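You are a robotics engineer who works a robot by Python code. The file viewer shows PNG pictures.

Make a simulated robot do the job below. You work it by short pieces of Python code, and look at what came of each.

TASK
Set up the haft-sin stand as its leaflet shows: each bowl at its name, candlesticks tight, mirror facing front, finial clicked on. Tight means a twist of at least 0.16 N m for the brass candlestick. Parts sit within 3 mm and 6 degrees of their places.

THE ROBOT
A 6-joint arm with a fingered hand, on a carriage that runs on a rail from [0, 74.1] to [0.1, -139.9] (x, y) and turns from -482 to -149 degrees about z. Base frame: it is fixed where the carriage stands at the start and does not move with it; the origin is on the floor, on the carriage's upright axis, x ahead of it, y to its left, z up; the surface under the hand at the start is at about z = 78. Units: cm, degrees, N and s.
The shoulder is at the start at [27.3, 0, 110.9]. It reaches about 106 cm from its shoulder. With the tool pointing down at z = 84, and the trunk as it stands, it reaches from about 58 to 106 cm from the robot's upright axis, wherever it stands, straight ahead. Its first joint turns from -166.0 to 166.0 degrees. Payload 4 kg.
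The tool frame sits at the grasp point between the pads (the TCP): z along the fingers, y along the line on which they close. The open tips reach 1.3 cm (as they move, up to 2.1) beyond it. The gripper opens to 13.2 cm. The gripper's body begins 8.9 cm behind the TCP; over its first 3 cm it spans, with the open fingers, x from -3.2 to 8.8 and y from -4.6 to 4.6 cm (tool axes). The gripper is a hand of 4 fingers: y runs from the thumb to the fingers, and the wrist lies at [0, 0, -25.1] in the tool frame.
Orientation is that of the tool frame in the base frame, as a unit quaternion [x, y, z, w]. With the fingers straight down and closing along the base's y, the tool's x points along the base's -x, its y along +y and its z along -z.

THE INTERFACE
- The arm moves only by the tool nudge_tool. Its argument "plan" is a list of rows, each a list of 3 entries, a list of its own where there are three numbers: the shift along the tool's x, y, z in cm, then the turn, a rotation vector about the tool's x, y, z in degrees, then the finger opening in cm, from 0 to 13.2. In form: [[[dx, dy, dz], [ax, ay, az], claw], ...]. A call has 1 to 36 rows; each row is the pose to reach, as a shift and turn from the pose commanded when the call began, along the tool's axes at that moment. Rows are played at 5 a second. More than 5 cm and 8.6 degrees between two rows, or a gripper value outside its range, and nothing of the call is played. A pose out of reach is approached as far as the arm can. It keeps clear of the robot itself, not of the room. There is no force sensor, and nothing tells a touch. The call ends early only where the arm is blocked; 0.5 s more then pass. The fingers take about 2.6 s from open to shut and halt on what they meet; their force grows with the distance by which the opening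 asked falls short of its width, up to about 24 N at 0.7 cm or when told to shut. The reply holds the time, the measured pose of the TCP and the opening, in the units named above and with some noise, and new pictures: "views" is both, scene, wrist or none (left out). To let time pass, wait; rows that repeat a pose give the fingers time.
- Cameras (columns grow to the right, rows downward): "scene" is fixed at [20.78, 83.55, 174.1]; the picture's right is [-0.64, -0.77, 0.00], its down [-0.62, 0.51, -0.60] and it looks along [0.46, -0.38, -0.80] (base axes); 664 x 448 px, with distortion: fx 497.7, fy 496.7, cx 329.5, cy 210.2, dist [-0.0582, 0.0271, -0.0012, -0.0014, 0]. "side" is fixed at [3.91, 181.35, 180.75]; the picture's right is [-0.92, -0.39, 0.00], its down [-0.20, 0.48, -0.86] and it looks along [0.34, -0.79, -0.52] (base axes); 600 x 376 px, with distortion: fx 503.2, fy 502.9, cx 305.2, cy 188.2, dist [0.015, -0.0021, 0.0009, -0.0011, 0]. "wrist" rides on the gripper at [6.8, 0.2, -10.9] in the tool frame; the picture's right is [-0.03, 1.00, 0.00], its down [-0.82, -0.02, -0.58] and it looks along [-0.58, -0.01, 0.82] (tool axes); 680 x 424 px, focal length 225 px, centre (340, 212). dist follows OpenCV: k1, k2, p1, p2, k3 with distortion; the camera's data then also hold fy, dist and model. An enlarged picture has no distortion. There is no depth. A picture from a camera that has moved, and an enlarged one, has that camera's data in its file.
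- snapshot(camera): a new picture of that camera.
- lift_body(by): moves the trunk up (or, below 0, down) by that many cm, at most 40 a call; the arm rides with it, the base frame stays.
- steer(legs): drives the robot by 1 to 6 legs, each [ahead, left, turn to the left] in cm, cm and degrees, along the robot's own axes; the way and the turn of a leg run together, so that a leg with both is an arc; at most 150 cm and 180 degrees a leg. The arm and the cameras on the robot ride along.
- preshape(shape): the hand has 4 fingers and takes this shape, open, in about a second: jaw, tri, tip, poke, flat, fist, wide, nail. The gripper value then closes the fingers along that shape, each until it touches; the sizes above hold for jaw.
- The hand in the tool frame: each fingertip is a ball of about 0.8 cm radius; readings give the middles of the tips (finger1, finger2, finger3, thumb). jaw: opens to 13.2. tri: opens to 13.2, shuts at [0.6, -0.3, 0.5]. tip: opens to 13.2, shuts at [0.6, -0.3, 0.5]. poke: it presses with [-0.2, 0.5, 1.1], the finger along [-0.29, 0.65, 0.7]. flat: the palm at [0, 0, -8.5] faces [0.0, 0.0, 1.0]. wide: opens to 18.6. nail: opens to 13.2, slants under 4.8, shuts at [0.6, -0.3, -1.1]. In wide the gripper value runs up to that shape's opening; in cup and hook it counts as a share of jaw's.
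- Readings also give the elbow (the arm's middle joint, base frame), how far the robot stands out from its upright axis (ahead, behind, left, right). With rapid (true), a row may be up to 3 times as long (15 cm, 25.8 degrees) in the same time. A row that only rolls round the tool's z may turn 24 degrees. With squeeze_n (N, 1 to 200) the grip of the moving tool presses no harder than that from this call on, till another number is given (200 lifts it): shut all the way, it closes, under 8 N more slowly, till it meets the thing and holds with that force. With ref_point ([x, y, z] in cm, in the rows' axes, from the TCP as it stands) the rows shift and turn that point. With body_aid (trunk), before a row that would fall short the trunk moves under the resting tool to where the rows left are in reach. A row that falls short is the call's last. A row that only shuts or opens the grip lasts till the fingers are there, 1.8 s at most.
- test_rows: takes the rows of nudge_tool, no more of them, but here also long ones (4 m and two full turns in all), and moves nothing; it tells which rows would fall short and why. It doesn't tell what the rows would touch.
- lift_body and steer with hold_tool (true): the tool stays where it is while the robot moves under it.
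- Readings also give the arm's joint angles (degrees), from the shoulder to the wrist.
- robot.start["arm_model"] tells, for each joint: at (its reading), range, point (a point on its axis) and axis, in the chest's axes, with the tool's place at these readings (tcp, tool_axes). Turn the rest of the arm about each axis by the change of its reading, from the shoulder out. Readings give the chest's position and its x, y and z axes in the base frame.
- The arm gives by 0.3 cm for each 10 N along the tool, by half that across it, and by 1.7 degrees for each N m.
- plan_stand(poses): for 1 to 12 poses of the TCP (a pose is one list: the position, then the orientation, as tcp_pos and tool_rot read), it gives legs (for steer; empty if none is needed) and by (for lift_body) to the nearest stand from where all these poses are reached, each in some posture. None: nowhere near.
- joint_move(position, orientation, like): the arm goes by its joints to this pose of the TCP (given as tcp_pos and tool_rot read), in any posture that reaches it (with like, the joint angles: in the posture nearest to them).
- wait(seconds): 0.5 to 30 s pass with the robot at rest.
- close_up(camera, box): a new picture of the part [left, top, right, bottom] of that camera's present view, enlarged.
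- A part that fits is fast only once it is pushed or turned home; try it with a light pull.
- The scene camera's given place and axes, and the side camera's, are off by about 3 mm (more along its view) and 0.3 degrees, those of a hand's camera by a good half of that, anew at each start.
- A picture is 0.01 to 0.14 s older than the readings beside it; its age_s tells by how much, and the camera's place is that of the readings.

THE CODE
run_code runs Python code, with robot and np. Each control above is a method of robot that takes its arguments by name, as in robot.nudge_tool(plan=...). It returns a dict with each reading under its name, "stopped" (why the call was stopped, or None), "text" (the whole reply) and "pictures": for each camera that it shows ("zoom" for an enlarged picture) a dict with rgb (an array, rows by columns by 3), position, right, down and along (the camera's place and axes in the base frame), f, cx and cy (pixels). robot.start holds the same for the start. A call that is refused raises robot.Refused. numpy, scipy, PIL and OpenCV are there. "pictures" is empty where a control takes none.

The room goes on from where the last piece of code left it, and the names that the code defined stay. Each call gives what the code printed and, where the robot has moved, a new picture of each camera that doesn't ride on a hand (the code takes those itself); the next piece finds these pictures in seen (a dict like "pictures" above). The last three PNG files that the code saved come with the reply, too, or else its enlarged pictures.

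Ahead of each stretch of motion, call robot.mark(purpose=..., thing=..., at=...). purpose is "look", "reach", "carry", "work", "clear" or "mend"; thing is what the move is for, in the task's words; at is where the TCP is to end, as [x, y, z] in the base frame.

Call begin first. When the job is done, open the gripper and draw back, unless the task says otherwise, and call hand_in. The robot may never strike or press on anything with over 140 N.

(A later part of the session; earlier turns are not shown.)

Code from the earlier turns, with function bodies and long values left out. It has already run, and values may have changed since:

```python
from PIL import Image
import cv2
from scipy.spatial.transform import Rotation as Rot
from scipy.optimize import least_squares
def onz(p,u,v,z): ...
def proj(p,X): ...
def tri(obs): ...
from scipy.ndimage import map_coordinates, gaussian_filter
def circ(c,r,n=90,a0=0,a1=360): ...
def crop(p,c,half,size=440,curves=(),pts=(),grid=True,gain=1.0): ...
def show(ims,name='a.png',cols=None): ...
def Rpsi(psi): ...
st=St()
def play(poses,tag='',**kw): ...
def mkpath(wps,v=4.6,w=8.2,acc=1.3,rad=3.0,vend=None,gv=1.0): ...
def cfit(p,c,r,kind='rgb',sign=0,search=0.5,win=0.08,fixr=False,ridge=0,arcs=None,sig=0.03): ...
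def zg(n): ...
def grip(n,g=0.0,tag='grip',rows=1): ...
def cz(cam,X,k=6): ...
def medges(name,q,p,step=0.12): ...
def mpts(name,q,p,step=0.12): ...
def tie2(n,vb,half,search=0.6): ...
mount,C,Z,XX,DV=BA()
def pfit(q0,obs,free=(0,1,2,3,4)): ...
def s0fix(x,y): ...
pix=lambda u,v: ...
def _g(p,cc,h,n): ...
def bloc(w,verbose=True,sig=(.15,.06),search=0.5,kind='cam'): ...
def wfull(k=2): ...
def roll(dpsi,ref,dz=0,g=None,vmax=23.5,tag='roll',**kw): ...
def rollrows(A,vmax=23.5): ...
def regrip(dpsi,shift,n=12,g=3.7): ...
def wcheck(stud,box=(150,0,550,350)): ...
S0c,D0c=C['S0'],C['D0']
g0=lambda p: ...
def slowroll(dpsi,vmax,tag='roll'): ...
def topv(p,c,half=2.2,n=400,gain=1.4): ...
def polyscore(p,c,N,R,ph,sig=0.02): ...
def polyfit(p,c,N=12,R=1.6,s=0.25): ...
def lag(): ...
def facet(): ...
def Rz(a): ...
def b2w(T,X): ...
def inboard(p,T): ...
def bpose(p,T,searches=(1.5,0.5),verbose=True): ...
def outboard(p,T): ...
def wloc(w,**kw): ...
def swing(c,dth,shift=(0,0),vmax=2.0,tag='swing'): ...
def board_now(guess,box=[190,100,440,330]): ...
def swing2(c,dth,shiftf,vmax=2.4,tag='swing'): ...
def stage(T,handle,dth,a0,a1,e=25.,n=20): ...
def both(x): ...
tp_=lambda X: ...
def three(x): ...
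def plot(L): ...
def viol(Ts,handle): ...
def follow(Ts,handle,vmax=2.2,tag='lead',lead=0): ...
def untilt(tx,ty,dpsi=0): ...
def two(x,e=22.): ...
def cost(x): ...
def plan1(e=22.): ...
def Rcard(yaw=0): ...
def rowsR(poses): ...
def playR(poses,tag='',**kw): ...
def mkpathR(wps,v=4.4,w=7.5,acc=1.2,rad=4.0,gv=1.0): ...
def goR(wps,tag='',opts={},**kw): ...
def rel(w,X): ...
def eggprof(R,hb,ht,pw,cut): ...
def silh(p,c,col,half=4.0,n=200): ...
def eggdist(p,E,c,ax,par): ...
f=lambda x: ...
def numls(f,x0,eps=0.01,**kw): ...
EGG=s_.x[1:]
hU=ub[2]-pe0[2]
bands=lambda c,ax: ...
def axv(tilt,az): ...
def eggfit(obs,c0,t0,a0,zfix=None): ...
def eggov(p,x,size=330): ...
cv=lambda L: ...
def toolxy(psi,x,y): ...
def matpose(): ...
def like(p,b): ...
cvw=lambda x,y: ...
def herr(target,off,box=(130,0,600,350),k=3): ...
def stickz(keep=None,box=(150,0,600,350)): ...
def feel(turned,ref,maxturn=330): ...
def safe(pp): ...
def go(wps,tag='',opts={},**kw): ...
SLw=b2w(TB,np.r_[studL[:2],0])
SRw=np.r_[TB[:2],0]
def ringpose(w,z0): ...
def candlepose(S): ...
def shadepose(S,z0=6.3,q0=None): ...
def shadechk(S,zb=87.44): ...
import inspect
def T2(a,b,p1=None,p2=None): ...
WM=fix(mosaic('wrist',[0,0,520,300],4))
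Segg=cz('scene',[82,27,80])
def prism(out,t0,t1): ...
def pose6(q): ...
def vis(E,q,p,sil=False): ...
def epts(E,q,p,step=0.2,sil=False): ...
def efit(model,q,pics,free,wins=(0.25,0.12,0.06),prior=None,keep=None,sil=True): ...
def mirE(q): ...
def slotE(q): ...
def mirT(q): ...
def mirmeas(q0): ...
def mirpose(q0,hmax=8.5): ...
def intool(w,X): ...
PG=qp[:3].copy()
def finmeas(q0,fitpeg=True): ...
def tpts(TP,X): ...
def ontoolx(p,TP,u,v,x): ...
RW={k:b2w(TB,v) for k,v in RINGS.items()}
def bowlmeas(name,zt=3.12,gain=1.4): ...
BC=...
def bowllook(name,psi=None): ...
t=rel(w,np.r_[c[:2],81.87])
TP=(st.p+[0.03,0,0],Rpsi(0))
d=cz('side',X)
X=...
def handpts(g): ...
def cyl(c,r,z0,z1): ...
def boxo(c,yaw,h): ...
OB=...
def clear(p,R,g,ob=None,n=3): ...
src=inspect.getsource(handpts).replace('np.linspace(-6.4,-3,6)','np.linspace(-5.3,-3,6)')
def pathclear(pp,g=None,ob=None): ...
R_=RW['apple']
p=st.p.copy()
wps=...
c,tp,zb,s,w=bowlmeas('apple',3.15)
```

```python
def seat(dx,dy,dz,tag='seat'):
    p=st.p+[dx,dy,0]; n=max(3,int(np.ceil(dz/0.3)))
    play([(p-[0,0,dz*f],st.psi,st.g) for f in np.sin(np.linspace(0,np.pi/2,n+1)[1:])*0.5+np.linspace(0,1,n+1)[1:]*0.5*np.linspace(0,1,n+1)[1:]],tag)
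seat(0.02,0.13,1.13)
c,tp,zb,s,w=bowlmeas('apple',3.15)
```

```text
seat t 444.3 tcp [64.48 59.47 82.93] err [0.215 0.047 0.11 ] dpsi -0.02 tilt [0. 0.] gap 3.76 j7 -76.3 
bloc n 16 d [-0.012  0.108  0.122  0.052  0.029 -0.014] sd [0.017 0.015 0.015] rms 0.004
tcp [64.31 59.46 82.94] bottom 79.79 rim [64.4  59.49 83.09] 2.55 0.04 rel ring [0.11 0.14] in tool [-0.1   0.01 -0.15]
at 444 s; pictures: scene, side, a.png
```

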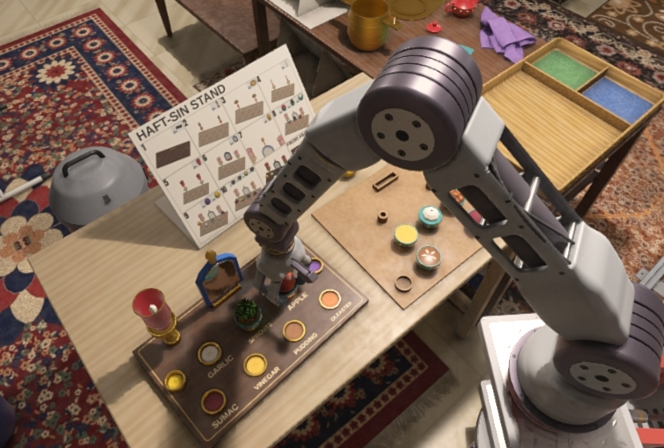

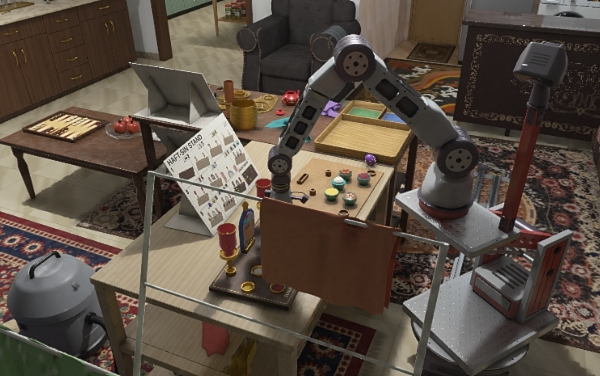

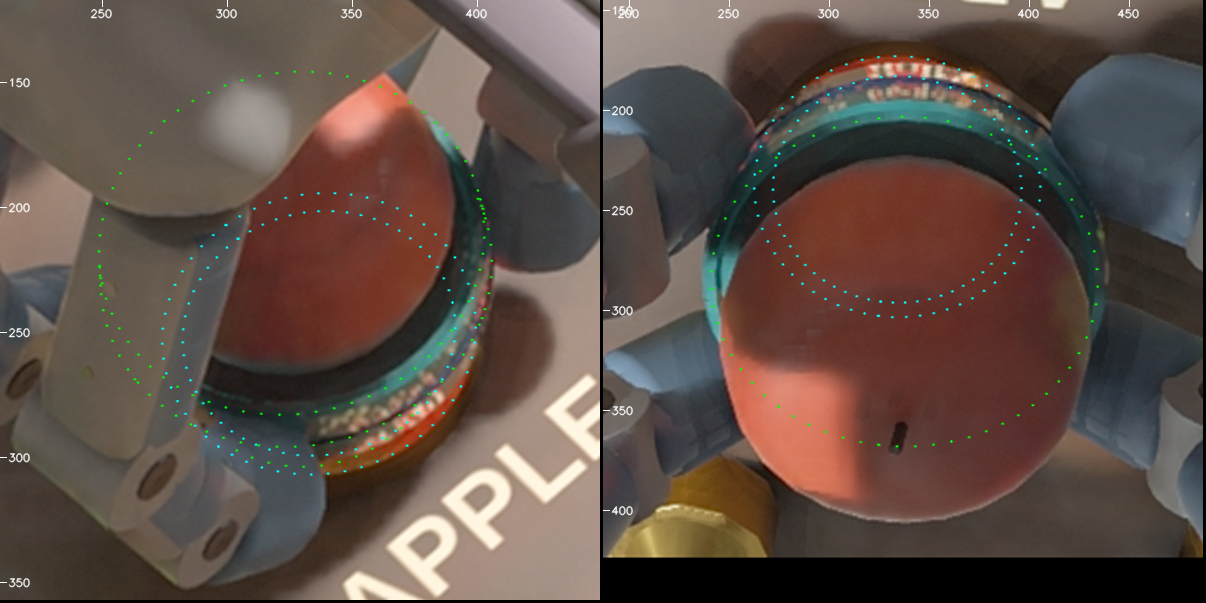

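```python
robot.mark(purpose='clear',thing='apple bowl',at=[st.p[0],st.p[1],90])
play([(st.p+[-0.08,-0.08,0],st.psi,5.6)],'open')
b=np.array(BC['garlic'])
robot.mark(purpose='reach',thing='garlic bowl',at=[b[0],b[1],81.9])
p=st.p.copy()
wps=[(p[0],p[1],91.5,None,5.6,2.6),(61,52,91.5,8,5.6),(b[0],b[1],89.5,0,5.6),(b[0],b[1],82.15,0,5.6,2.0)]
print(pathclear(mkpath(wps,rad=[2,3,3])))
go(wps,'to garlic',rad=[2,3,3])
c,w=bowllook('garlic')
```

```text
open t 445.0 tcp [64.28 59.39 82.81] err [ 0.095  0.047 -0.01 ] dpsi -0.02 tilt [0. 0.] gap 4.21 j7 -76.3 
[(1.17, 'sprouts'), (1.24, 'shadeR'), (2.09, 'sproutsB'), (2.53, 'stickR')]
to garlic t 449.1 tcp [57.63 23.32 82.1 ] err [ 0.18  0.17 -0.05] dpsi 0.34 tilt [-0.23 -0.12] gap 5.58 j7 -109.6 
rim [57.49 22.98 82.06] 2.53 0.02 in tool [-0.02 -0.15  0.06]
at 449 s; pictures: scene, side, a.png
```

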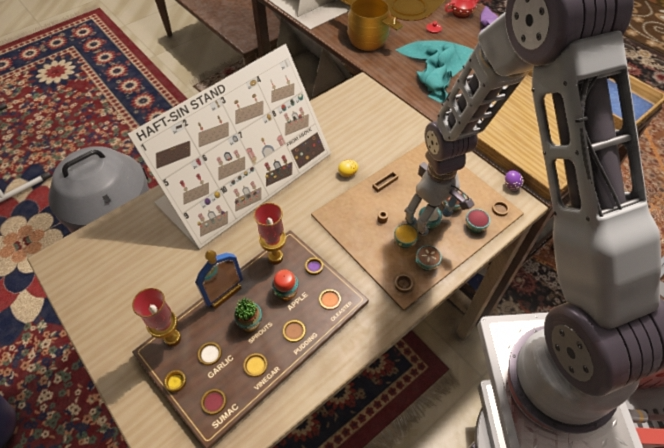

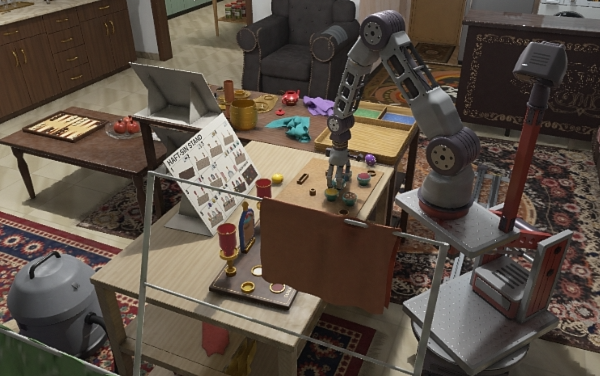

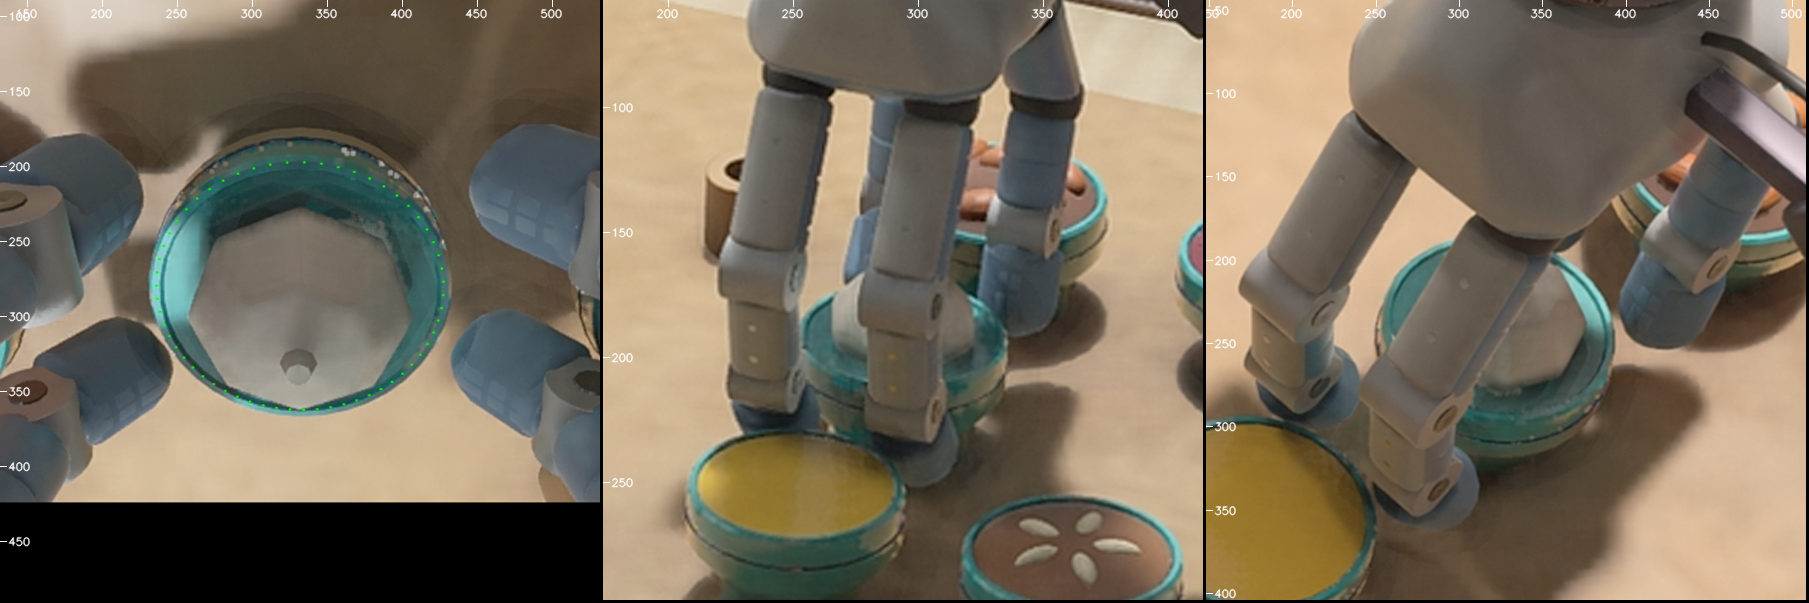

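```python
def seatchk(names):
    ims=[]
    for k in names:
        s=cz('scene',RW[k]+[0,0,2]); kw=dict(kind='gold',sign=-1) if k=='vinegar' else dict(kind='teal',ridge=0.2)
        c,r,e=cfit(s,np.r_[RW[k][:2],83.04],2.47 if k=='vinegar' else 2.55,search=0.3,arcs=[(60,270)] if k in('apple','sprouts','garlic') else None,fixr=k in('apple','sprouts','garlic'),**kw); print(k,'rim rel ring',(c-RW[k])[:2].round(2),round(r,2),round(e,3))
        ims.append(crop(s,RW[k]+[0,0,2],115,450,curves=[circ(np.r_[RW[k][:2],83.04],2.55,50),circ(RW[k],2.22,50)],gain=1.3))
    return ims
show(seatchk(['apple','sprouts']),'b.png')
OB['apple']=cyl(RW['apple'],2.35,83,87.4); OB['appleB']=cyl(RW['apple'],2.7,79,83.1)
t=rel(w,np.r_[c[:2],81.87])+[0,0.04,0]; print(t)
play([(t,0,5.2)],'centre')
grip(8)
R_=RW['garlic']; p=st.p.copy()
wps=[(p[0],p[1],88.5,0,0,2.0),(55.5,R_[1]-3,88,-1,0,4.0),(R_[0]-0.05,R_[1]-0.03,87.5,-1,0,2.5),(R_[0]-0.05,R_[1]-0.03,83.9,-1,0,1.4)]
print(pathclear(mkpath(wps,rad=[3,5,2],acc=1.0),3.9))
robot.mark(purpose='carry',thing='garlic bowl',at=[R_[0],R_[1],82.9])
go(wps,'carry garlic',rad=[3,5,2],acc=1.0)
print(st.last['fingertips'])
c,tp,zb,s,w=bowlmeas('garlic',3.15)
```

```text
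apple rim rel ring [-0.05  0.08] 2.55 0.017
sprouts rim rel ring [-0.1  -0.04] 2.55 0.011
[57.475 23.045 81.901]
centre t 449.8 tcp [57.58 23.15 81.81] err [ 0.105  0.105 -0.091] dpsi 0.34 tilt [-0.11 -0.11] gap 5.05 j7 -109.7 
grip t 451.0 tcp [57.57 23.16 81.79] err [ 0.095  0.115 -0.111] dpsi 0.34 tilt [-0.11 -0.11] gap 3.74 j7 -109.7 
[[1.85, 2.69, 0.48], [-1.81, 2.61, 0.53], [-1.78, -2.67, 0.5], [1.9, -2.65, 0.46]]
[(1.22, 'shadeL'), (1.59, 'sprouts'), (2.52, 'stickL'), (2.9, 'sproutsB')]
carry garlic t 456.0 tcp [62.79 79.24 83.96] err [ 0.098 -0.014  0.06 ] dpsi 0.31 tilt [-0.23 -0.11] gap 3.81 j7 -47.8 
[[1.85, 2.69, 0.48], [-1.81, 2.61, 0.53], [-1.73, -2.6, 0.44], [1.9, -2.65, 0.46]]
bloc n 15 d [ 0.038 -0.035  0.016 -0.003  0.04   0.04 ] sd [0.019 0.016 0.015] rms 0.004
tcp [62.67 79.22 83.93] bottom 80.78 rim [62.76 79.19 84.08] 2.56 0.017 rel ring [ 0.01 -0.09] in tool [-0.09 -0.03 -0.15]
at 456 s; pictures: scene, side, b.png, a.png
```

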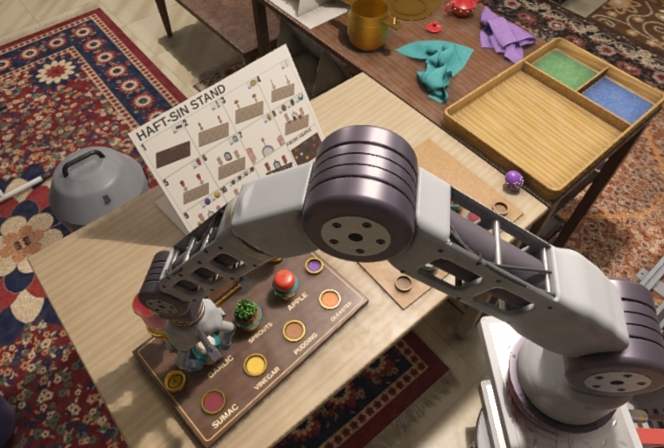

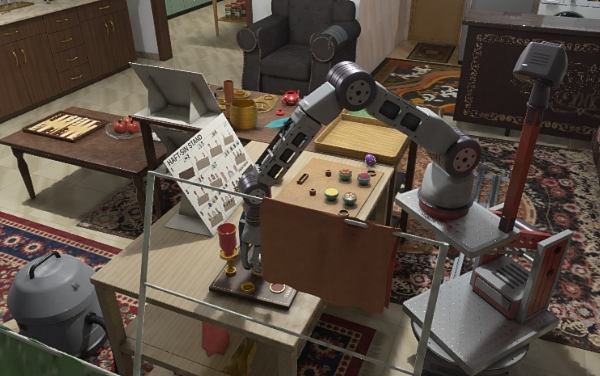

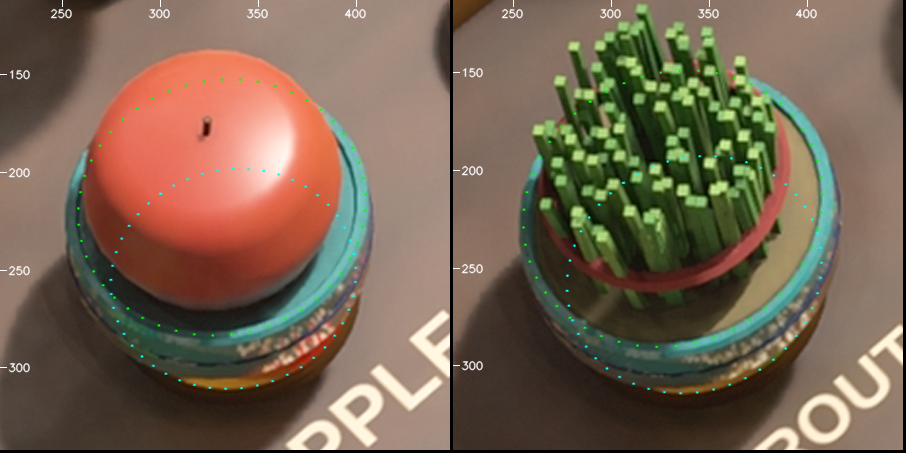

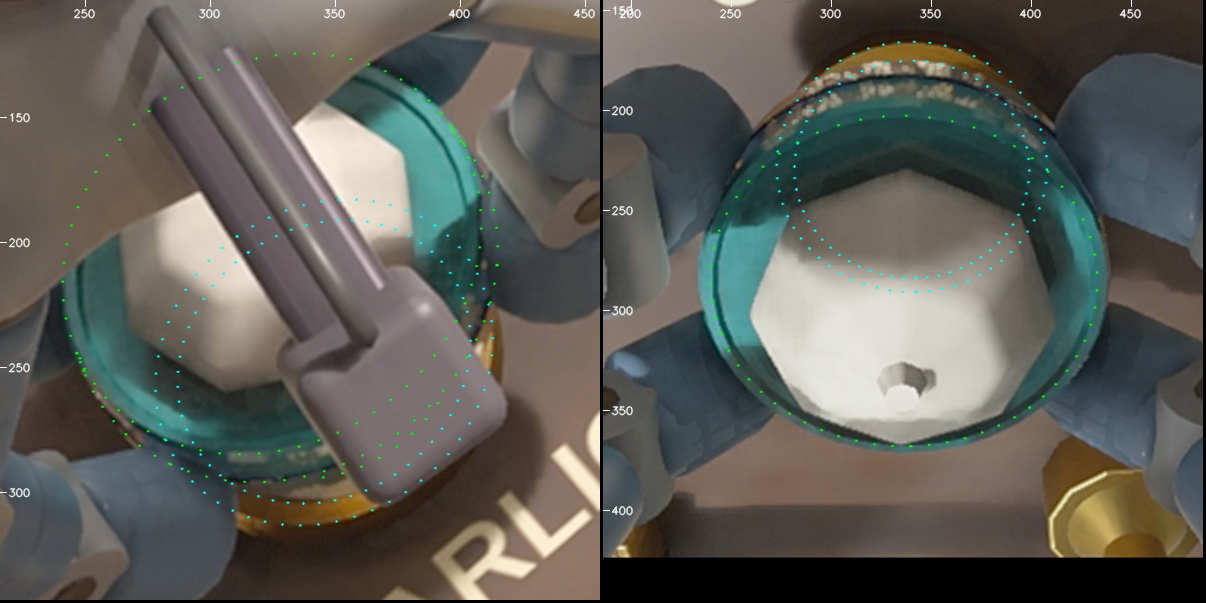

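```python
seat(0.0,0.05,1.1)
c,tp,zb,s,w=bowlmeas('garlic',3.1)
print(EGG)
```

```text
seat t 457.1 tcp [62.79 79.39 82.76] err [ 0.098  0.086 -0.04 ] dpsi 0.20 tilt [-0.   -0.11] gap 3.81 j7 -47.7 
bloc n 14 d [ 0.133  0.053  0.047  0.052 -0.005  0.003] sd [0.017 0.016 0.017] rms 0.004
tcp [62.73 79.36 82.8 ] bottom 79.70 rim [62.8  79.33 83.  ] 2.56 0.016 rel ring [0.05 0.05] in tool [-0.07 -0.03 -0.2 ]
[2.112 2.127 3.484 0.03 ]
at 457 s; pictures: scene, side, a.png
```

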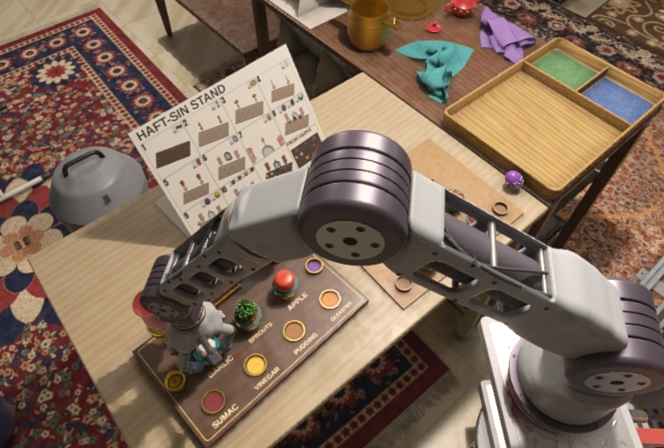

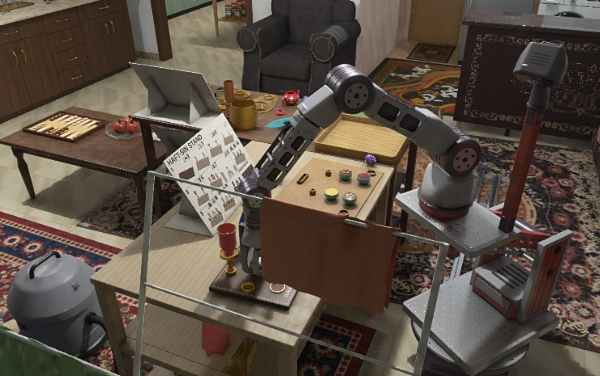

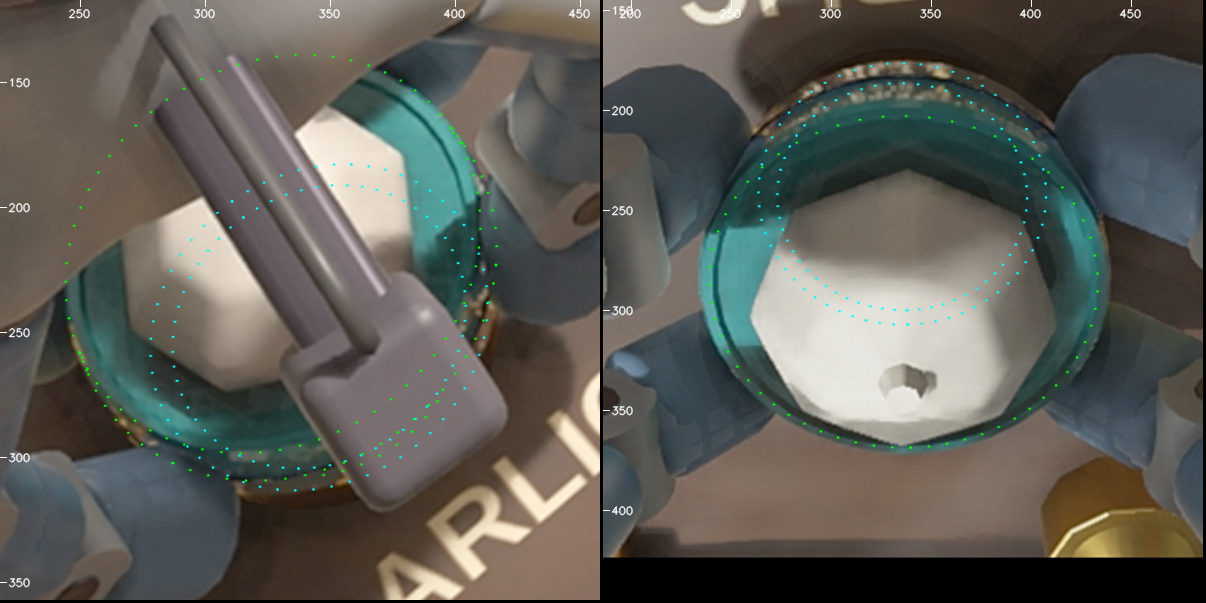

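```python
robot.mark(purpose='clear',thing='garlic bowl',at=[st.p[0],st.p[1],92])
play([(st.p,st.psi,5.6)],'open')
OB['garlic']=cyl(RW['garlic'],1.9,83,85.7); OB['garlicB']=cyl(RW['garlic'],2.7,79,83.1)
print(hU)
Y=[82,27,80]
Sp=cz('scene',[52,-1.5,80.5]); Dp=cz('side',[52,-1.5,80.5]); Degg=cz('side',Y)
show([crop(WM,[82,27.5,80],190,600),crop(Segg,Y,85,600),crop(Degg,Y,62,600)],'a.png')
show([crop(Sp,[52,-1.5,80.7],75,600,gain=1.3),crop(Dp,[52,-1.5,80.7],50,600,gain=1.3)],'b.png')
```

```text
open t 458.5 tcp [62.82 79.5  82.69] err [ 0.128  0.196 -0.11 ] dpsi 0.20 tilt [-0.12 -0.11] gap 5.63 j7 -47.7 
1.4078521053421724
at 459 s; pictures: scene, side, a.png, b.png
```

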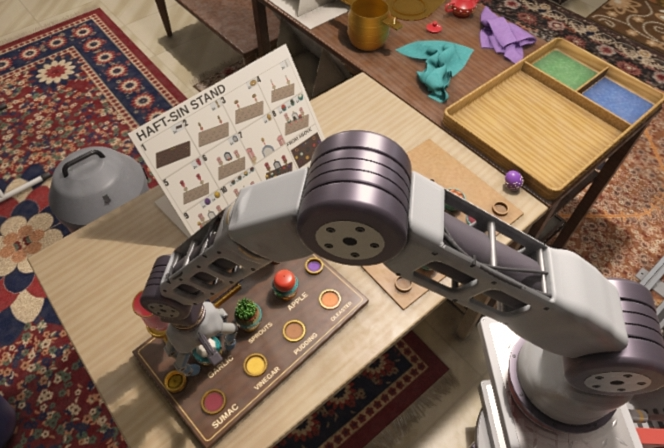

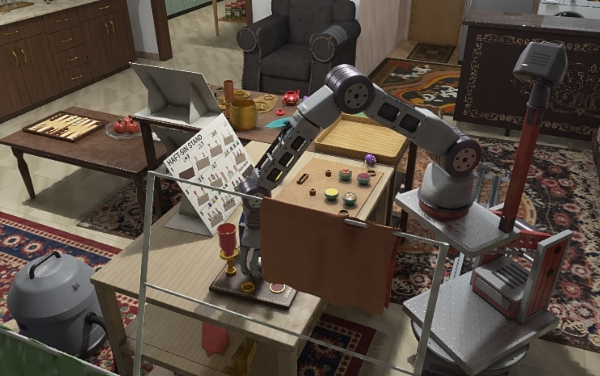

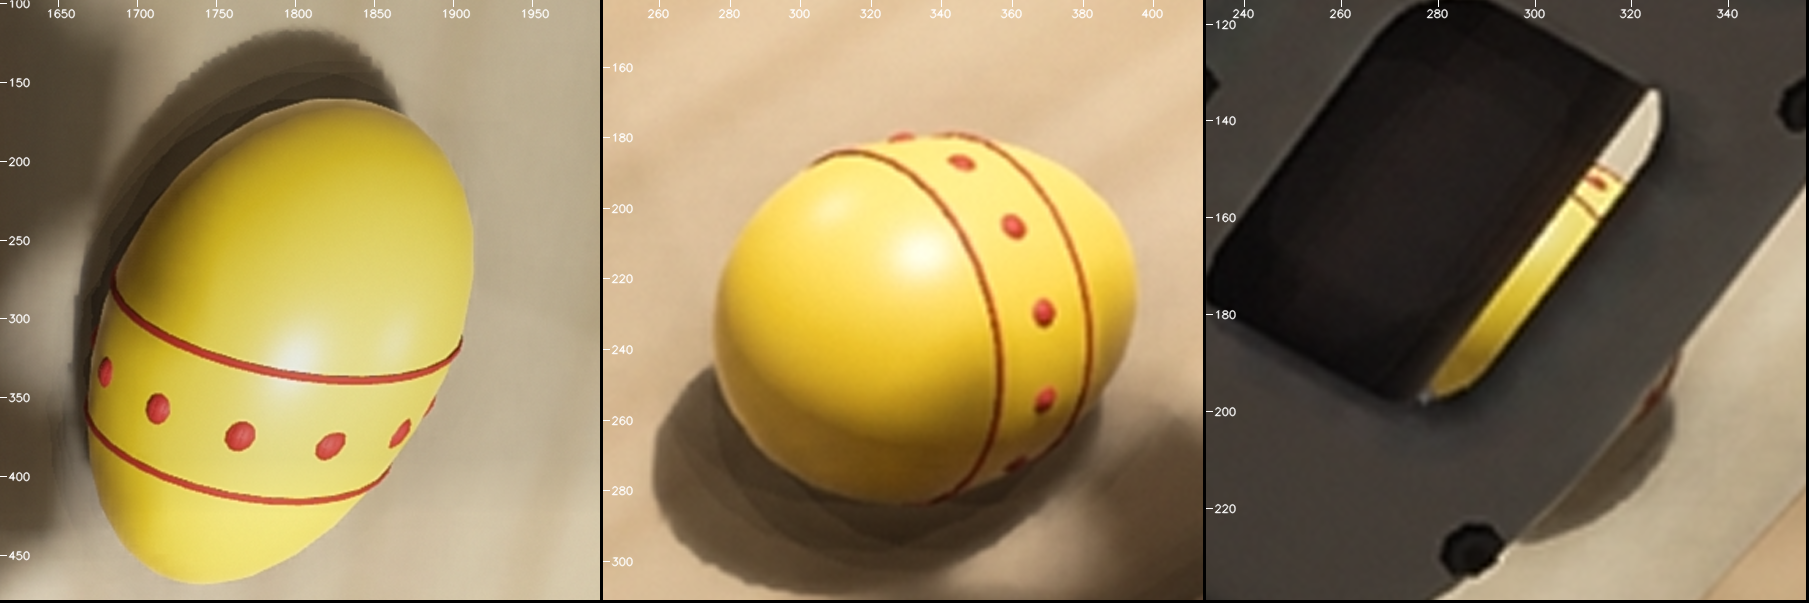

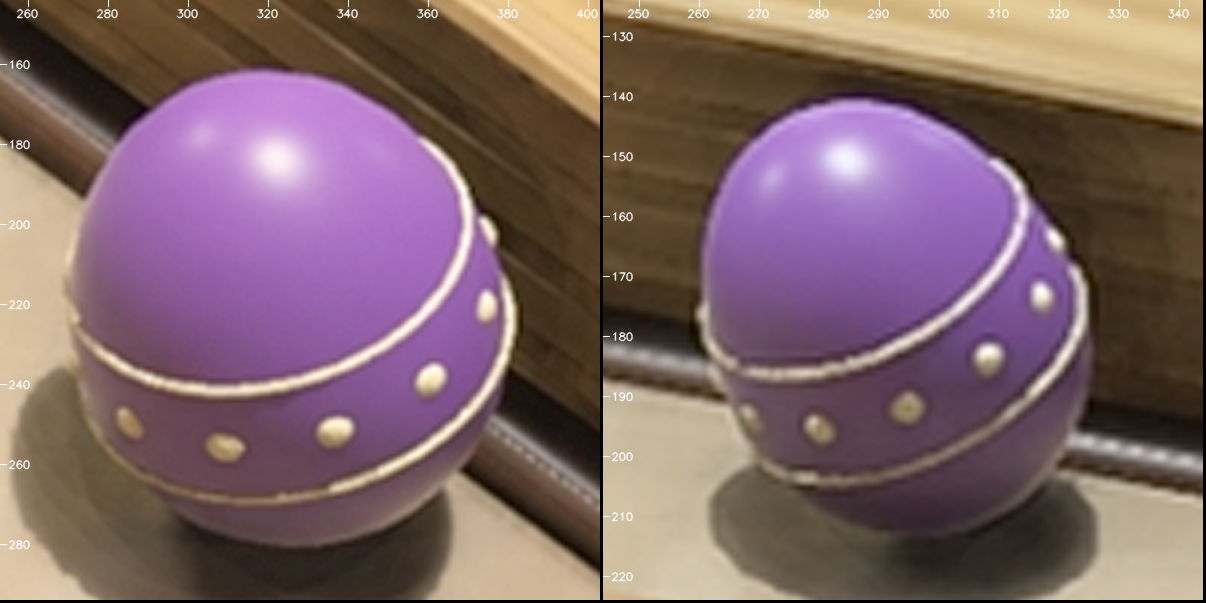

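```python
EP=np.array([2.112,2.127,3.484,0.03,1.408,-0.142,1.99,2.14])
def eggsurf(par,n=46):
    R,hb,ht,pw=par[:4]; t=np.radians(np.linspace(-90,90,n)); return np.where(t<0,hb*np.sin(t),ht*np.sin(t)), R*np.cos(t)*np.where(t>0,1-pw*np.sin(t)**2,1)
def basis(ax):
    u=np.cross(ax,[0.3,0.5,0.8]); u/=np.linalg.norm(u); return np.c_[u,np.cross(ax,u),ax]
def eggedges(c,ax,p,par):
    """local points (t,azimuth) of the outline and of the visible bands"""
    B=basis(ax); cam=B.T@(np.array(p['position'])-c); rho=np.hypot(*cam[:2]); a0=np.arctan2(cam[1],cam[0])
    h,r=eggsurf(par,721); k=np.gradient(r)/np.gradient(h); cs=(r+k*(cam[2]-h))/rho; ok=np.where(np.abs(cs)<1)[0]
    da=np.arccos(cs[ok]); a=np.r_[a0+da,(a0-da)[::-1]]; ii=np.r_[ok,ok[::-1]]
    P=np.c_[r[ii]*np.cos(a),r[ii]*np.sin(a),h[ii]]; P=np.vstack([P,P[:1]]); L=np.r_[0,np.cumsum(np.linalg.norm(np.diff(P,axis=0),axis=1))]
    s=np.linspace(0,L[-1],90,endpoint=False); O=np.stack([np.interp(s,L,P[:,j]) for j in range(3)],1); TO=np.roll(O,-1,0)-np.roll(O,1,0)
    Bs=[];TBs=[];W=[]
    for j,(hb,rb) in enumerate(((par[4],par[6]),(par[5],par[7]))):
        a=np.linspace(0,2*np.pi,80,endpoint=False); Q=np.c_[rb*np.cos(a),rb*np.sin(a),hb+0*a]; kk=np.interp(hb,h,k); N=np.c_[np.cos(a),np.sin(a),-kk+0*a]; N/=np.linalg.norm(N,axis=1)[:,None]
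        v=cam-Q; v/=np.linalg.norm(v,axis=1)[:,None]; m=(v*N).sum(1)>0.3
        Bs.append(Q[m]); TBs.append(np.c_[-np.sin(a),np.cos(a),0*a][m]); W+=[j]*m.sum()
    return B,O,TO,np.vstack(Bs),np.vstack(TBs),np.array(W)
def eggauto(c,ax,pics,col,wins=(0.35,0.2,0.1,0.06),par=None,freepar=False,keep=None,prior=None,verbose=True):
    c=np.array(c,float); ax=np.array(ax,float); ax/=np.linalg.norm(ax); par=np.array(EP if par is None else par,float)
    for win in wins:
        obs=[]
        for ip,p in enumerate(pics):
            B,O,TO,Q,TQ,Wb=eggedges(c,ax,p,par)
            for Pl,Tl,band in((O,TO,False),(Q,TQ,True)):
                if len(Pl)==0: continue
                X=Pl@B.T+c; uv=proj(p,X); t=proj(p,X+0.01*Tl@B.T)-uv; t/=np.linalg.norm(t,axis=1)[:,None]; n=np.stack([-t[:,1],t[:,0]],1)
                if not band: n*=np.sign(((uv-uv.mean(0))*n).sum(1))[:,None]
                sc=p['f']/((X-p['position'])@p['along']); H,W=p['rgb'].shape[:2]
                off=np.linspace(-1,1,81)*(win+0.15); G=uv[:,None,:]+n[:,None,:]*(off[None,:]*sc[:,None])[...,None]
                F=sum(cv2.remap(p['rgb'],(G[...,0]+k*t[:,:1]).astype(np.float32),(G[...,1]+k*t[:,1:]).astype(np.float32),cv2.INTER_CUBIC).astype(np.float32) for k in(-1,0,1))/3+8
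                Lg=np.log(F); do=off[1]-off[0]; sg=max(0.8,1.0/(np.median(sc)*do))
                if band:
                    f_=(Lg[...,0]-Lg[...,1]) if col=='yellow' else Lg[...,1]
                    g=-gaussian_filter(f_,(0,max(sg,0.04/do)),order=(0,2))
                else:
                    f_=((F[...,0]+F[...,1])/2-F[...,2])/F.sum(-1) if col=='yellow' else (F[...,2]+0.3*F[...,0]-1.3*F[...,1])/F.sum(-1)
                    g1=-gaussian_filter(f_,(0,sg),order=(0,1)); g2=np.linalg.norm(gaussian_filter(np.sqrt(F),(0,sg,0),order=(0,1,0)),axis=-1)
                    g=np.sqrt(np.maximum(g1,0))*g2
                g=np.maximum(g,0)*(np.abs(off)<=win)*(1-0.3*(off/win)**2); k=g.argmax(1); wt=np.minimum(g.max(1)/(np.percentile(g.max(1),60)+1e-9),1)*(uv[:,0]>3)*(uv[:,0]<W-3)*(uv[:,1]>3)*(uv[:,1]<H-3)
                if keep is not None: wt=wt*keep(X,ip)
                if not band: wt=wt*(np.minimum(np.abs(Pl[:,2]-par[4]),np.abs(Pl[:,2]-par[5]))>0.15)
                obs.append((p,Pl,n,G[np.arange(len(k)),k],wt*(1.5 if band else 1),sc,band,Wb))
        B0=basis(ax)
        def f(x):
            Rm=Rot.from_rotvec(B0[:,0]*x[3]+B0[:,1]*x[4],degrees=True).as_matrix()@B0; o=[]
            for p,Pl,n,G,wt,sc,band,Wb in obs:
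                P=Pl.copy()
                if freepar:
                    if band: P[:,2]+=np.where(Wb==0,x[7],x[8]); P[:,:2]*=(1+np.where(Wb==0,x[9],x[10])/2)[:,None]
                    else: P[:,:2]*=1+x[5]/par[0]; P[:,2]*=np.where(P[:,2]>0,1+x[6]/par[2],1+x[5]/par[0])
                o.append(((proj(p,P@Rm.T+c+x[:3])-G)*n).sum(1)/sc*wt)
            if prior is not None: o.append((c+x[:3]-prior[0])/prior[1]*0.1)
            if freepar: o.append(x[5:]*0.1)
            return np.concatenate(o)
        s=least_squares(f,np.zeros(11 if freepar else 5),loss='cauchy',f_scale=win/4,x_scale=([1,1,1,25,25]+[1]*6)[:11 if freepar else 5]); x=s.x
        c=c+x[:3]; ax=Rot.from_rotvec(B0[:,0]*x[3]+B0[:,1]*x[4],degrees=True).apply(ax)
        if freepar: par=par+[x[5],x[5],x[6],0,x[7],x[8],x[9],x[10]]
    if verbose: print(col,'c',c.round(2),'tilt %.1f az %.1f'%(np.degrees(np.arccos(ax[2])),np.degrees(np.arctan2(ax[1],ax[0]))),'res %.3f %.3f'%(np.percentile(np.abs(s.fun),60),np.percentile(np.abs(s.fun),85)),par.round(2) if freepar else '')
    return (c,ax,par) if freepar else (c,ax)
def eggim(p,c,ax,size=450,par=None,half=3.8,extra=()):
    B,O,TO,Q,TQ,Wb=eggedges(c,ax,p,EP if par is None else par)
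    return crop(p,c+ax*0.6,half*p['f']/((c-p['position'])@p['along']),size,curves=[O@B.T+c,Q@B.T+c,*extra],gain=1.3)
G0=tri([(WM,1790,315),(Segg,335,231)])[0]; print(G0)
res=[]
for ax in(axv(108,258),axv(72,78)):
    c,a=eggauto(G0-ax*0.68,ax,[WM,Segg],'yellow'); res.append((c,a))
show([eggim(p_,*r_) for r_ in res for p_ in(WM,Segg)],'a.png')
cP,aP=eggauto([52,-1.5,80.07],axv(24,47),[Sp,Dp],'purple')
show([eggim(p_,cP,aP) for p_ in(Sp,Dp)],'b.png')
```

```text
[81.771 26.992 79.964]
yellow c [81.81 27.36 79.94] tilt 107.7 az -94.5 res 0.014 0.025 
yellow c [81.79 26.48 79.59] tilt 64.2 az 90.6 res 0.024 0.047 
purple c [51.94 -1.73 80.04] tilt 28.3 az 36.4 res 0.010 0.021
at 459 s; pictures: a.png, b.png
```

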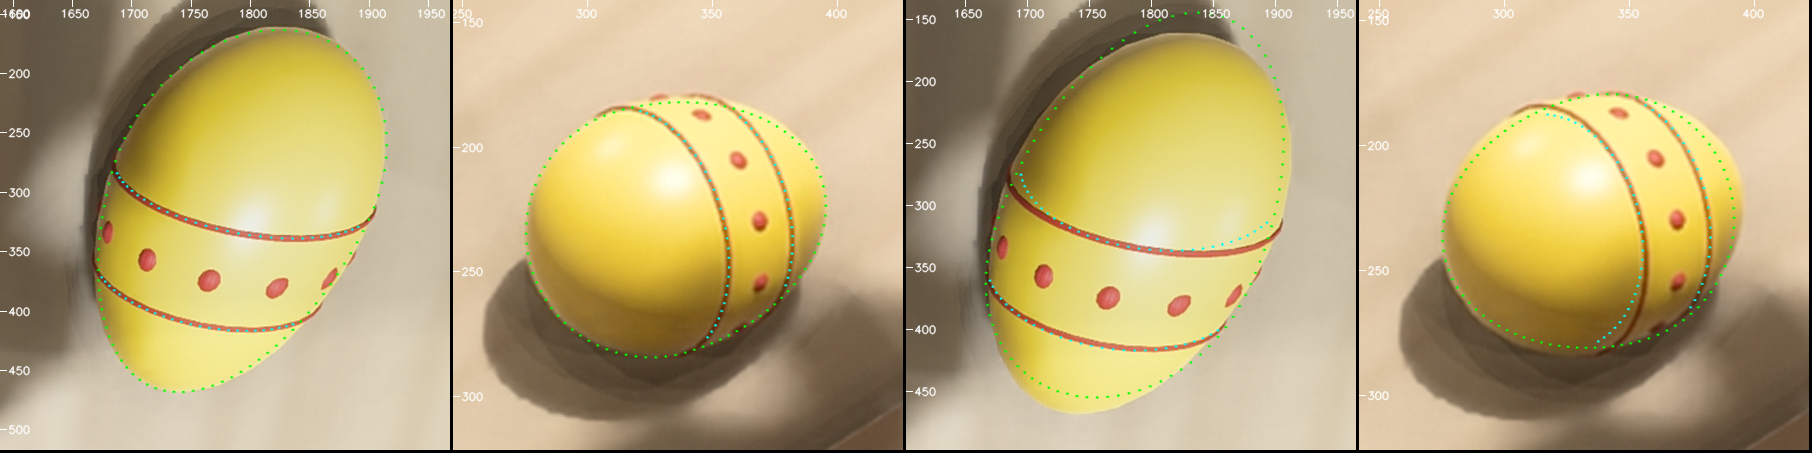

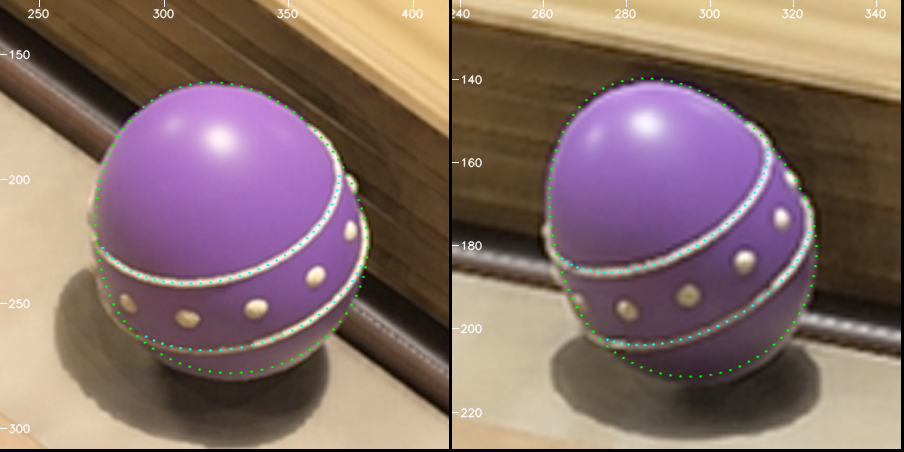

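```python
cY,aY=res[0]
AM=robot.start['arm_model']; print(AM)
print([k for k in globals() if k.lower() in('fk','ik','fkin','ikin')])
```

```text
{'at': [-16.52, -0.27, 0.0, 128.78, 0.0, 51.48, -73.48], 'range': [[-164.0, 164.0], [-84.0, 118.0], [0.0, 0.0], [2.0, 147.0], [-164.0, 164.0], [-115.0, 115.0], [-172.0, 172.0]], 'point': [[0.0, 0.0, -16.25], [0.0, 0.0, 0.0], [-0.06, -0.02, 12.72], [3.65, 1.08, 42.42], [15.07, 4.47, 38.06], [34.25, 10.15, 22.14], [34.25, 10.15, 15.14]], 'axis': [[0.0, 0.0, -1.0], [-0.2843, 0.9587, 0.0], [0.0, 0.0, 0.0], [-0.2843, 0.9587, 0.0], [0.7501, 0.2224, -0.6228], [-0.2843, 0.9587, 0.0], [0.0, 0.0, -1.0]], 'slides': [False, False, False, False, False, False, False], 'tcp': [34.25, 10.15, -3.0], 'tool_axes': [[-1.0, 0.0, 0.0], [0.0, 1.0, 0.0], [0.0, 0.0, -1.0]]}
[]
at 459 s; pictures: none, as the robot has not moved
```

```python
JI=[0,1,3,4,5,6]; AT=np.array(AM['at']); AP=np.array(AM['point']); AA=np.array(AM['axis']); JR=np.array(AM['range'])
def chest():
    return np.array(st.last['chest position']),Rot.from_matrix(np.array(st.last['chest axes']).T)
def fk(j,ch=None,pts=False):
    cp,cR=ch or chest(); R=Rot.identity(); t=np.zeros(3); P=[]
    for i in JI:
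        P.append(R.apply(AP[i])+t)
        Ri=Rot.from_rotvec(AA[i]/np.linalg.norm(AA[i])*(j[i]-AT[i]),degrees=True); t=t+R.apply(AP[i]-Ri.apply(AP[i])); R=R*Ri
    p=cR.apply(R.apply(AM['tcp'])+t)+cp; Rt=cR*R*Rot.from_matrix(np.array(AM['tool_axes']).T)
    return (p,Rt,cR.apply(np.array(P))+cp) if pts else (p,Rt)
def ik(p,R,j0,ch=None):
    def f(x):
        j=np.zeros(7); j[JI]=x; pp,RR=fk(j,ch); return np.r_[pp-p,(RR*R.inv()).as_rotvec()*20]
    s=least_squares(f,np.array(j0,float)[JI],xtol=1e-5,ftol=1e-6); j=np.zeros(7); j[JI]=s.x; return j,float(np.abs(s.fun).max())
j0=np.array(st.last['joint angles']); print(fk(j0)[0],st.last['tcp_pos'],fk(j0,pts=True)[2].round(1),st.last['elbow'])
def Rtilt(psi,th):
    """th>0: the palm leans toward tool +x (camera low)"""
    return Rpsi(psi)*Rot.from_euler('y',-th,degrees=True)
print(Rtilt(85.5,42.7).apply([0,0,-1]).round(2))
def inr(j): return bool(np.all((j>=JR[:,0]-1e-6)&(j<=JR[:,1]+1e-6)))
for nm,p,R in [('pickA',[81.7,26.4,80.5],Rtilt(85.5,42.7)),('pickB',[81.7,26.4,80.5],Rtilt(-94.5,-42.7))]+[('place%d'%ps,[62.1,87.25,83],Rtilt(ps,-65)) for ps in(90,110,130,145,160,180)]:
    for g in([60,40,0,80,0,60,-100],[60,40,0,80,170,-60,0],[60,40,0,80,-170,-60,0]):
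        g=np.array(g,float); g[0]=53.4-np.degrees(np.arctan2(p[1]-38.2,p[0]-16.3)); j,e=ik(np.array(p),R,g)
        j=(j+180)%360-180
        print(nm,j.round(0),round(e,2),inr(j))
```

```text
[62.888 79.346 82.67 ] [62.82, 79.5, 82.69] [[ 16.3  38.2  94.6]
 [ 16.3  38.2 110.9]
 [ 42.8  61.7 134.5]
 [ 50.8  68.8 127.7]
 [ 62.9  79.4 107.8]
 [ 62.9  79.4 100.8]] [42.88, 61.78, 134.77]
[-0.05 -0.68  0.73]
pickA [ 78.  68.   0.  67.  43.  69. 135.] 0.0 True
pickA [  78.   68.    0.   67. -137.  -69.  -45.] 0.0 True
pickA [  78.   68.    0.   67. -137.  -69.  -45.] 0.0 True
pickB [ 78.  68.   0.  67.  43.  69. -45.] 0.0 True
pickB [  78.  120.    0.  -44. -136. -113.  175.] 0.0 False
pickB [  78.   68.    0.   67. -137.  -69.  135.] 0.0 True
place90 [  -5.   95.    0.   11.  -38.  119. -130.] 2.69 False
place90 [  -5.   95.    0.   11.  142. -119.   50.] 2.69 False
place90 [  -5.   95.    0.   11.  142. -119.   50.] 2.69 False
place110 [  -8.   97.    0.   11.  -49.  114. -142.] 0.58 True
place110 [  -8.   97.    0.   11.  131. -114.   38.] 0.58 True
place110 [  -8.   97.    0.   11.  131. -114.   38.] 0.58 True
place130 [ -11.   79.    0.   52.  -55.   91. -133.] 0.0 True
place130 [-11.  79.   0.  52. 125. -91.  47.] 0.0 True
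place130 [-11.  79.   0.  52. 125. -91.  47.] 0.0 True
place145 [ -13.   71.    0.   71.  -66.   77. -128.] 0.0 True
place145 [-13.  71.   0.  71. 114. -77.  52.] 0.0 True
place145 [-13.  71.   0.  71. 114. -77.  52.] 0.0 True
place160 [ -13.   66.    0.   86.  -80.   67. -121.] 0.0 True
place160 [-13.  66.   0.  86. 100. -67.  59.] 0.0 True
place160 [-13.  66.   0.  86. 100. -67.  59.] 0.0 True
place180 [ -11.   61.    0.  102. -106.   59. -109.] 0.0 True
place180 [-11.  61.   0. 102.  74. -59.  71.] 0.0 True
place180 [-11.  61.   0. 102.  74. -59.  71.] 0.0 True
at 459 s; pictures: none, as the robot has not moved
```

```python
ims=[]
for col,c0 in(('yellow',[49.9,41.4,81.3]),('purple',[49.5,9.4,81.3])):
    pics=[S0c,D0c,C['W0']]
    c,a=eggauto(c0,[0,0,1],pics,col,wins=(0.5,0.3,0.15,0.08))
    c,a,par=eggauto(c,a,pics,col,wins=(0.15,0.1,0.06),freepar=True)
    ims+=[eggim(p_,c,a,par=par) for p_ in pics]
c,a,par=eggauto(cY,aY,[WM,Segg],'yellow',wins=(0.15,0.1,0.06),freepar=True)
show(ims,'a.png',cols=3)
```

```text
yellow c [49.82 41.26 81.19] tilt 9.8 az 79.2 res 0.020 0.067 
yellow c [49.81 41.17 81.16] tilt 11.8 az 75.4 res 0.012 0.048 [2.11 2.13 3.55 0.03 1.49 0.14 2.03 2.3 ]
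purple c [49.37  9.52 81.37] tilt 16.4 az 18.1 res 0.015 0.065 
purple c [49.4   9.6  81.25] tilt 21.8 az -24.3 res 0.007 0.037 [ 1.98  1.99  3.37  0.03  1.12 -0.6   2.06  2.22]
yellow c [81.79 27.32 79.98] tilt 105.4 az -95.5 res 0.010 0.023 [ 2.14  2.16  3.35  0.03  1.42 -0.07  1.93  2.07]
at 459 s; pictures: a.png
```

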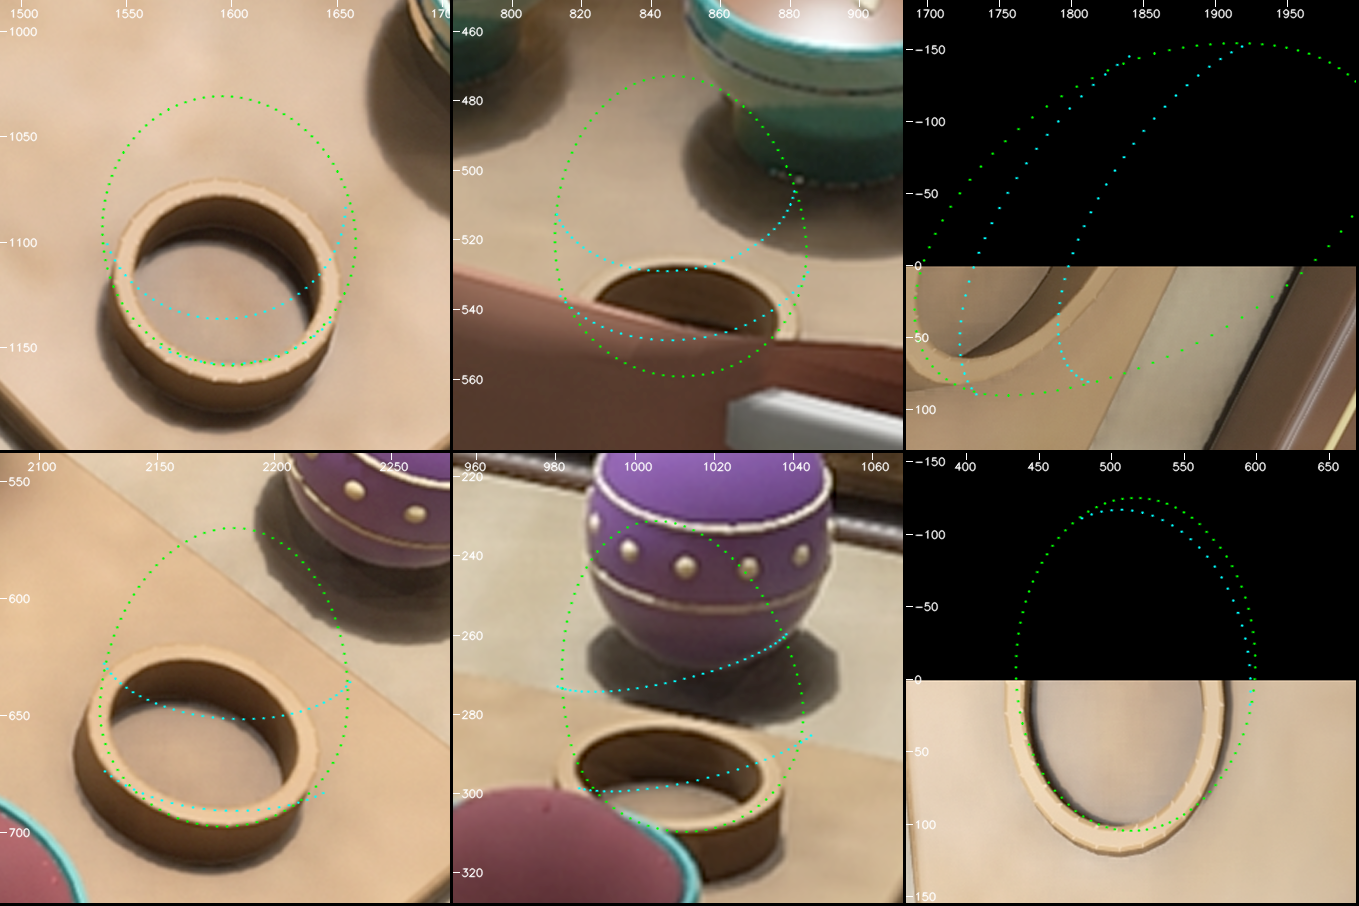

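```python
def findcol(p,col):
    F=p['rgb'].astype(float)+8
    m=((F[...,2]>1.45*F[...,1])&(F[...,0]>1.15*F[...,1])&(F[...,2]>70)) if col=='purple' else ((F[...,1]>2.2*F[...,2])&(F[...,1]>0.78*F[...,0])&(F[...,0]>170))
    n,l,stt,cen=cv2.connectedComponentsWithStats(cv2.morphologyEx(m.astype(np.uint8),cv2.MORPH_CLOSE,np.ones((9,9),np.uint8)))
    return [(onz(p,*cen[i],81).round(1),stt[i,4]) for i in np.argsort(-stt[:,4])[1:6]]
for col in('purple','yellow'): print(col,findcol(S0c,col))
```

```text
purple [(array([51.6,  1.1, 81. ]), np.int32(6345)), (array([62.1, 51.3, 81. ]), np.int32(2880)), (array([94.1, 60.5, 81. ]), np.int32(494)), (array([89.2, 28. , 81. ]), np.int32(100)), (array([88.7, 59.7, 81. ]), np.int32(85))]
yellow [(array([61.3, 87.1, 81. ]), np.int32(4663)), (array([62.4, 41.5, 81. ]), np.int32(4357)), (array([57.8, 32. , 81. ]), np.int32(4327)), (array([94.1, 57.6, 81. ]), np.int32(381)), (array([55.4, 72.9, 81. ]), np.int32(329))]
at 459 s; pictures: none, as the robot has not moved
```

```python
pics=[S0c,D0c,C['W0']]
c,a=eggauto([51.6,1.1,80.1],[0,0,1],pics,'purple',wins=(0.5,0.3,0.15,0.08))
c,a,par=eggauto(c,a,pics,'purple',wins=(0.15,0.1,0.06),freepar=True)
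show([eggim(p_,c,a,par=par) for p_ in pics],'a.png')
Image.fromarray(S0c['rgb']).resize((1223,1045)).save('b.png')
```

```text
purple c [51.33  1.59 80.11] tilt 1.1 az 88.2 res 0.013 0.025 
purple c [51.31  1.64 80.18] tilt 1.0 az -49.4 res 0.006 0.015 [ 2.15  2.16  3.36  0.03  1.27 -0.28  1.99  2.08]
at 459 s; pictures: a.png, b.png
```

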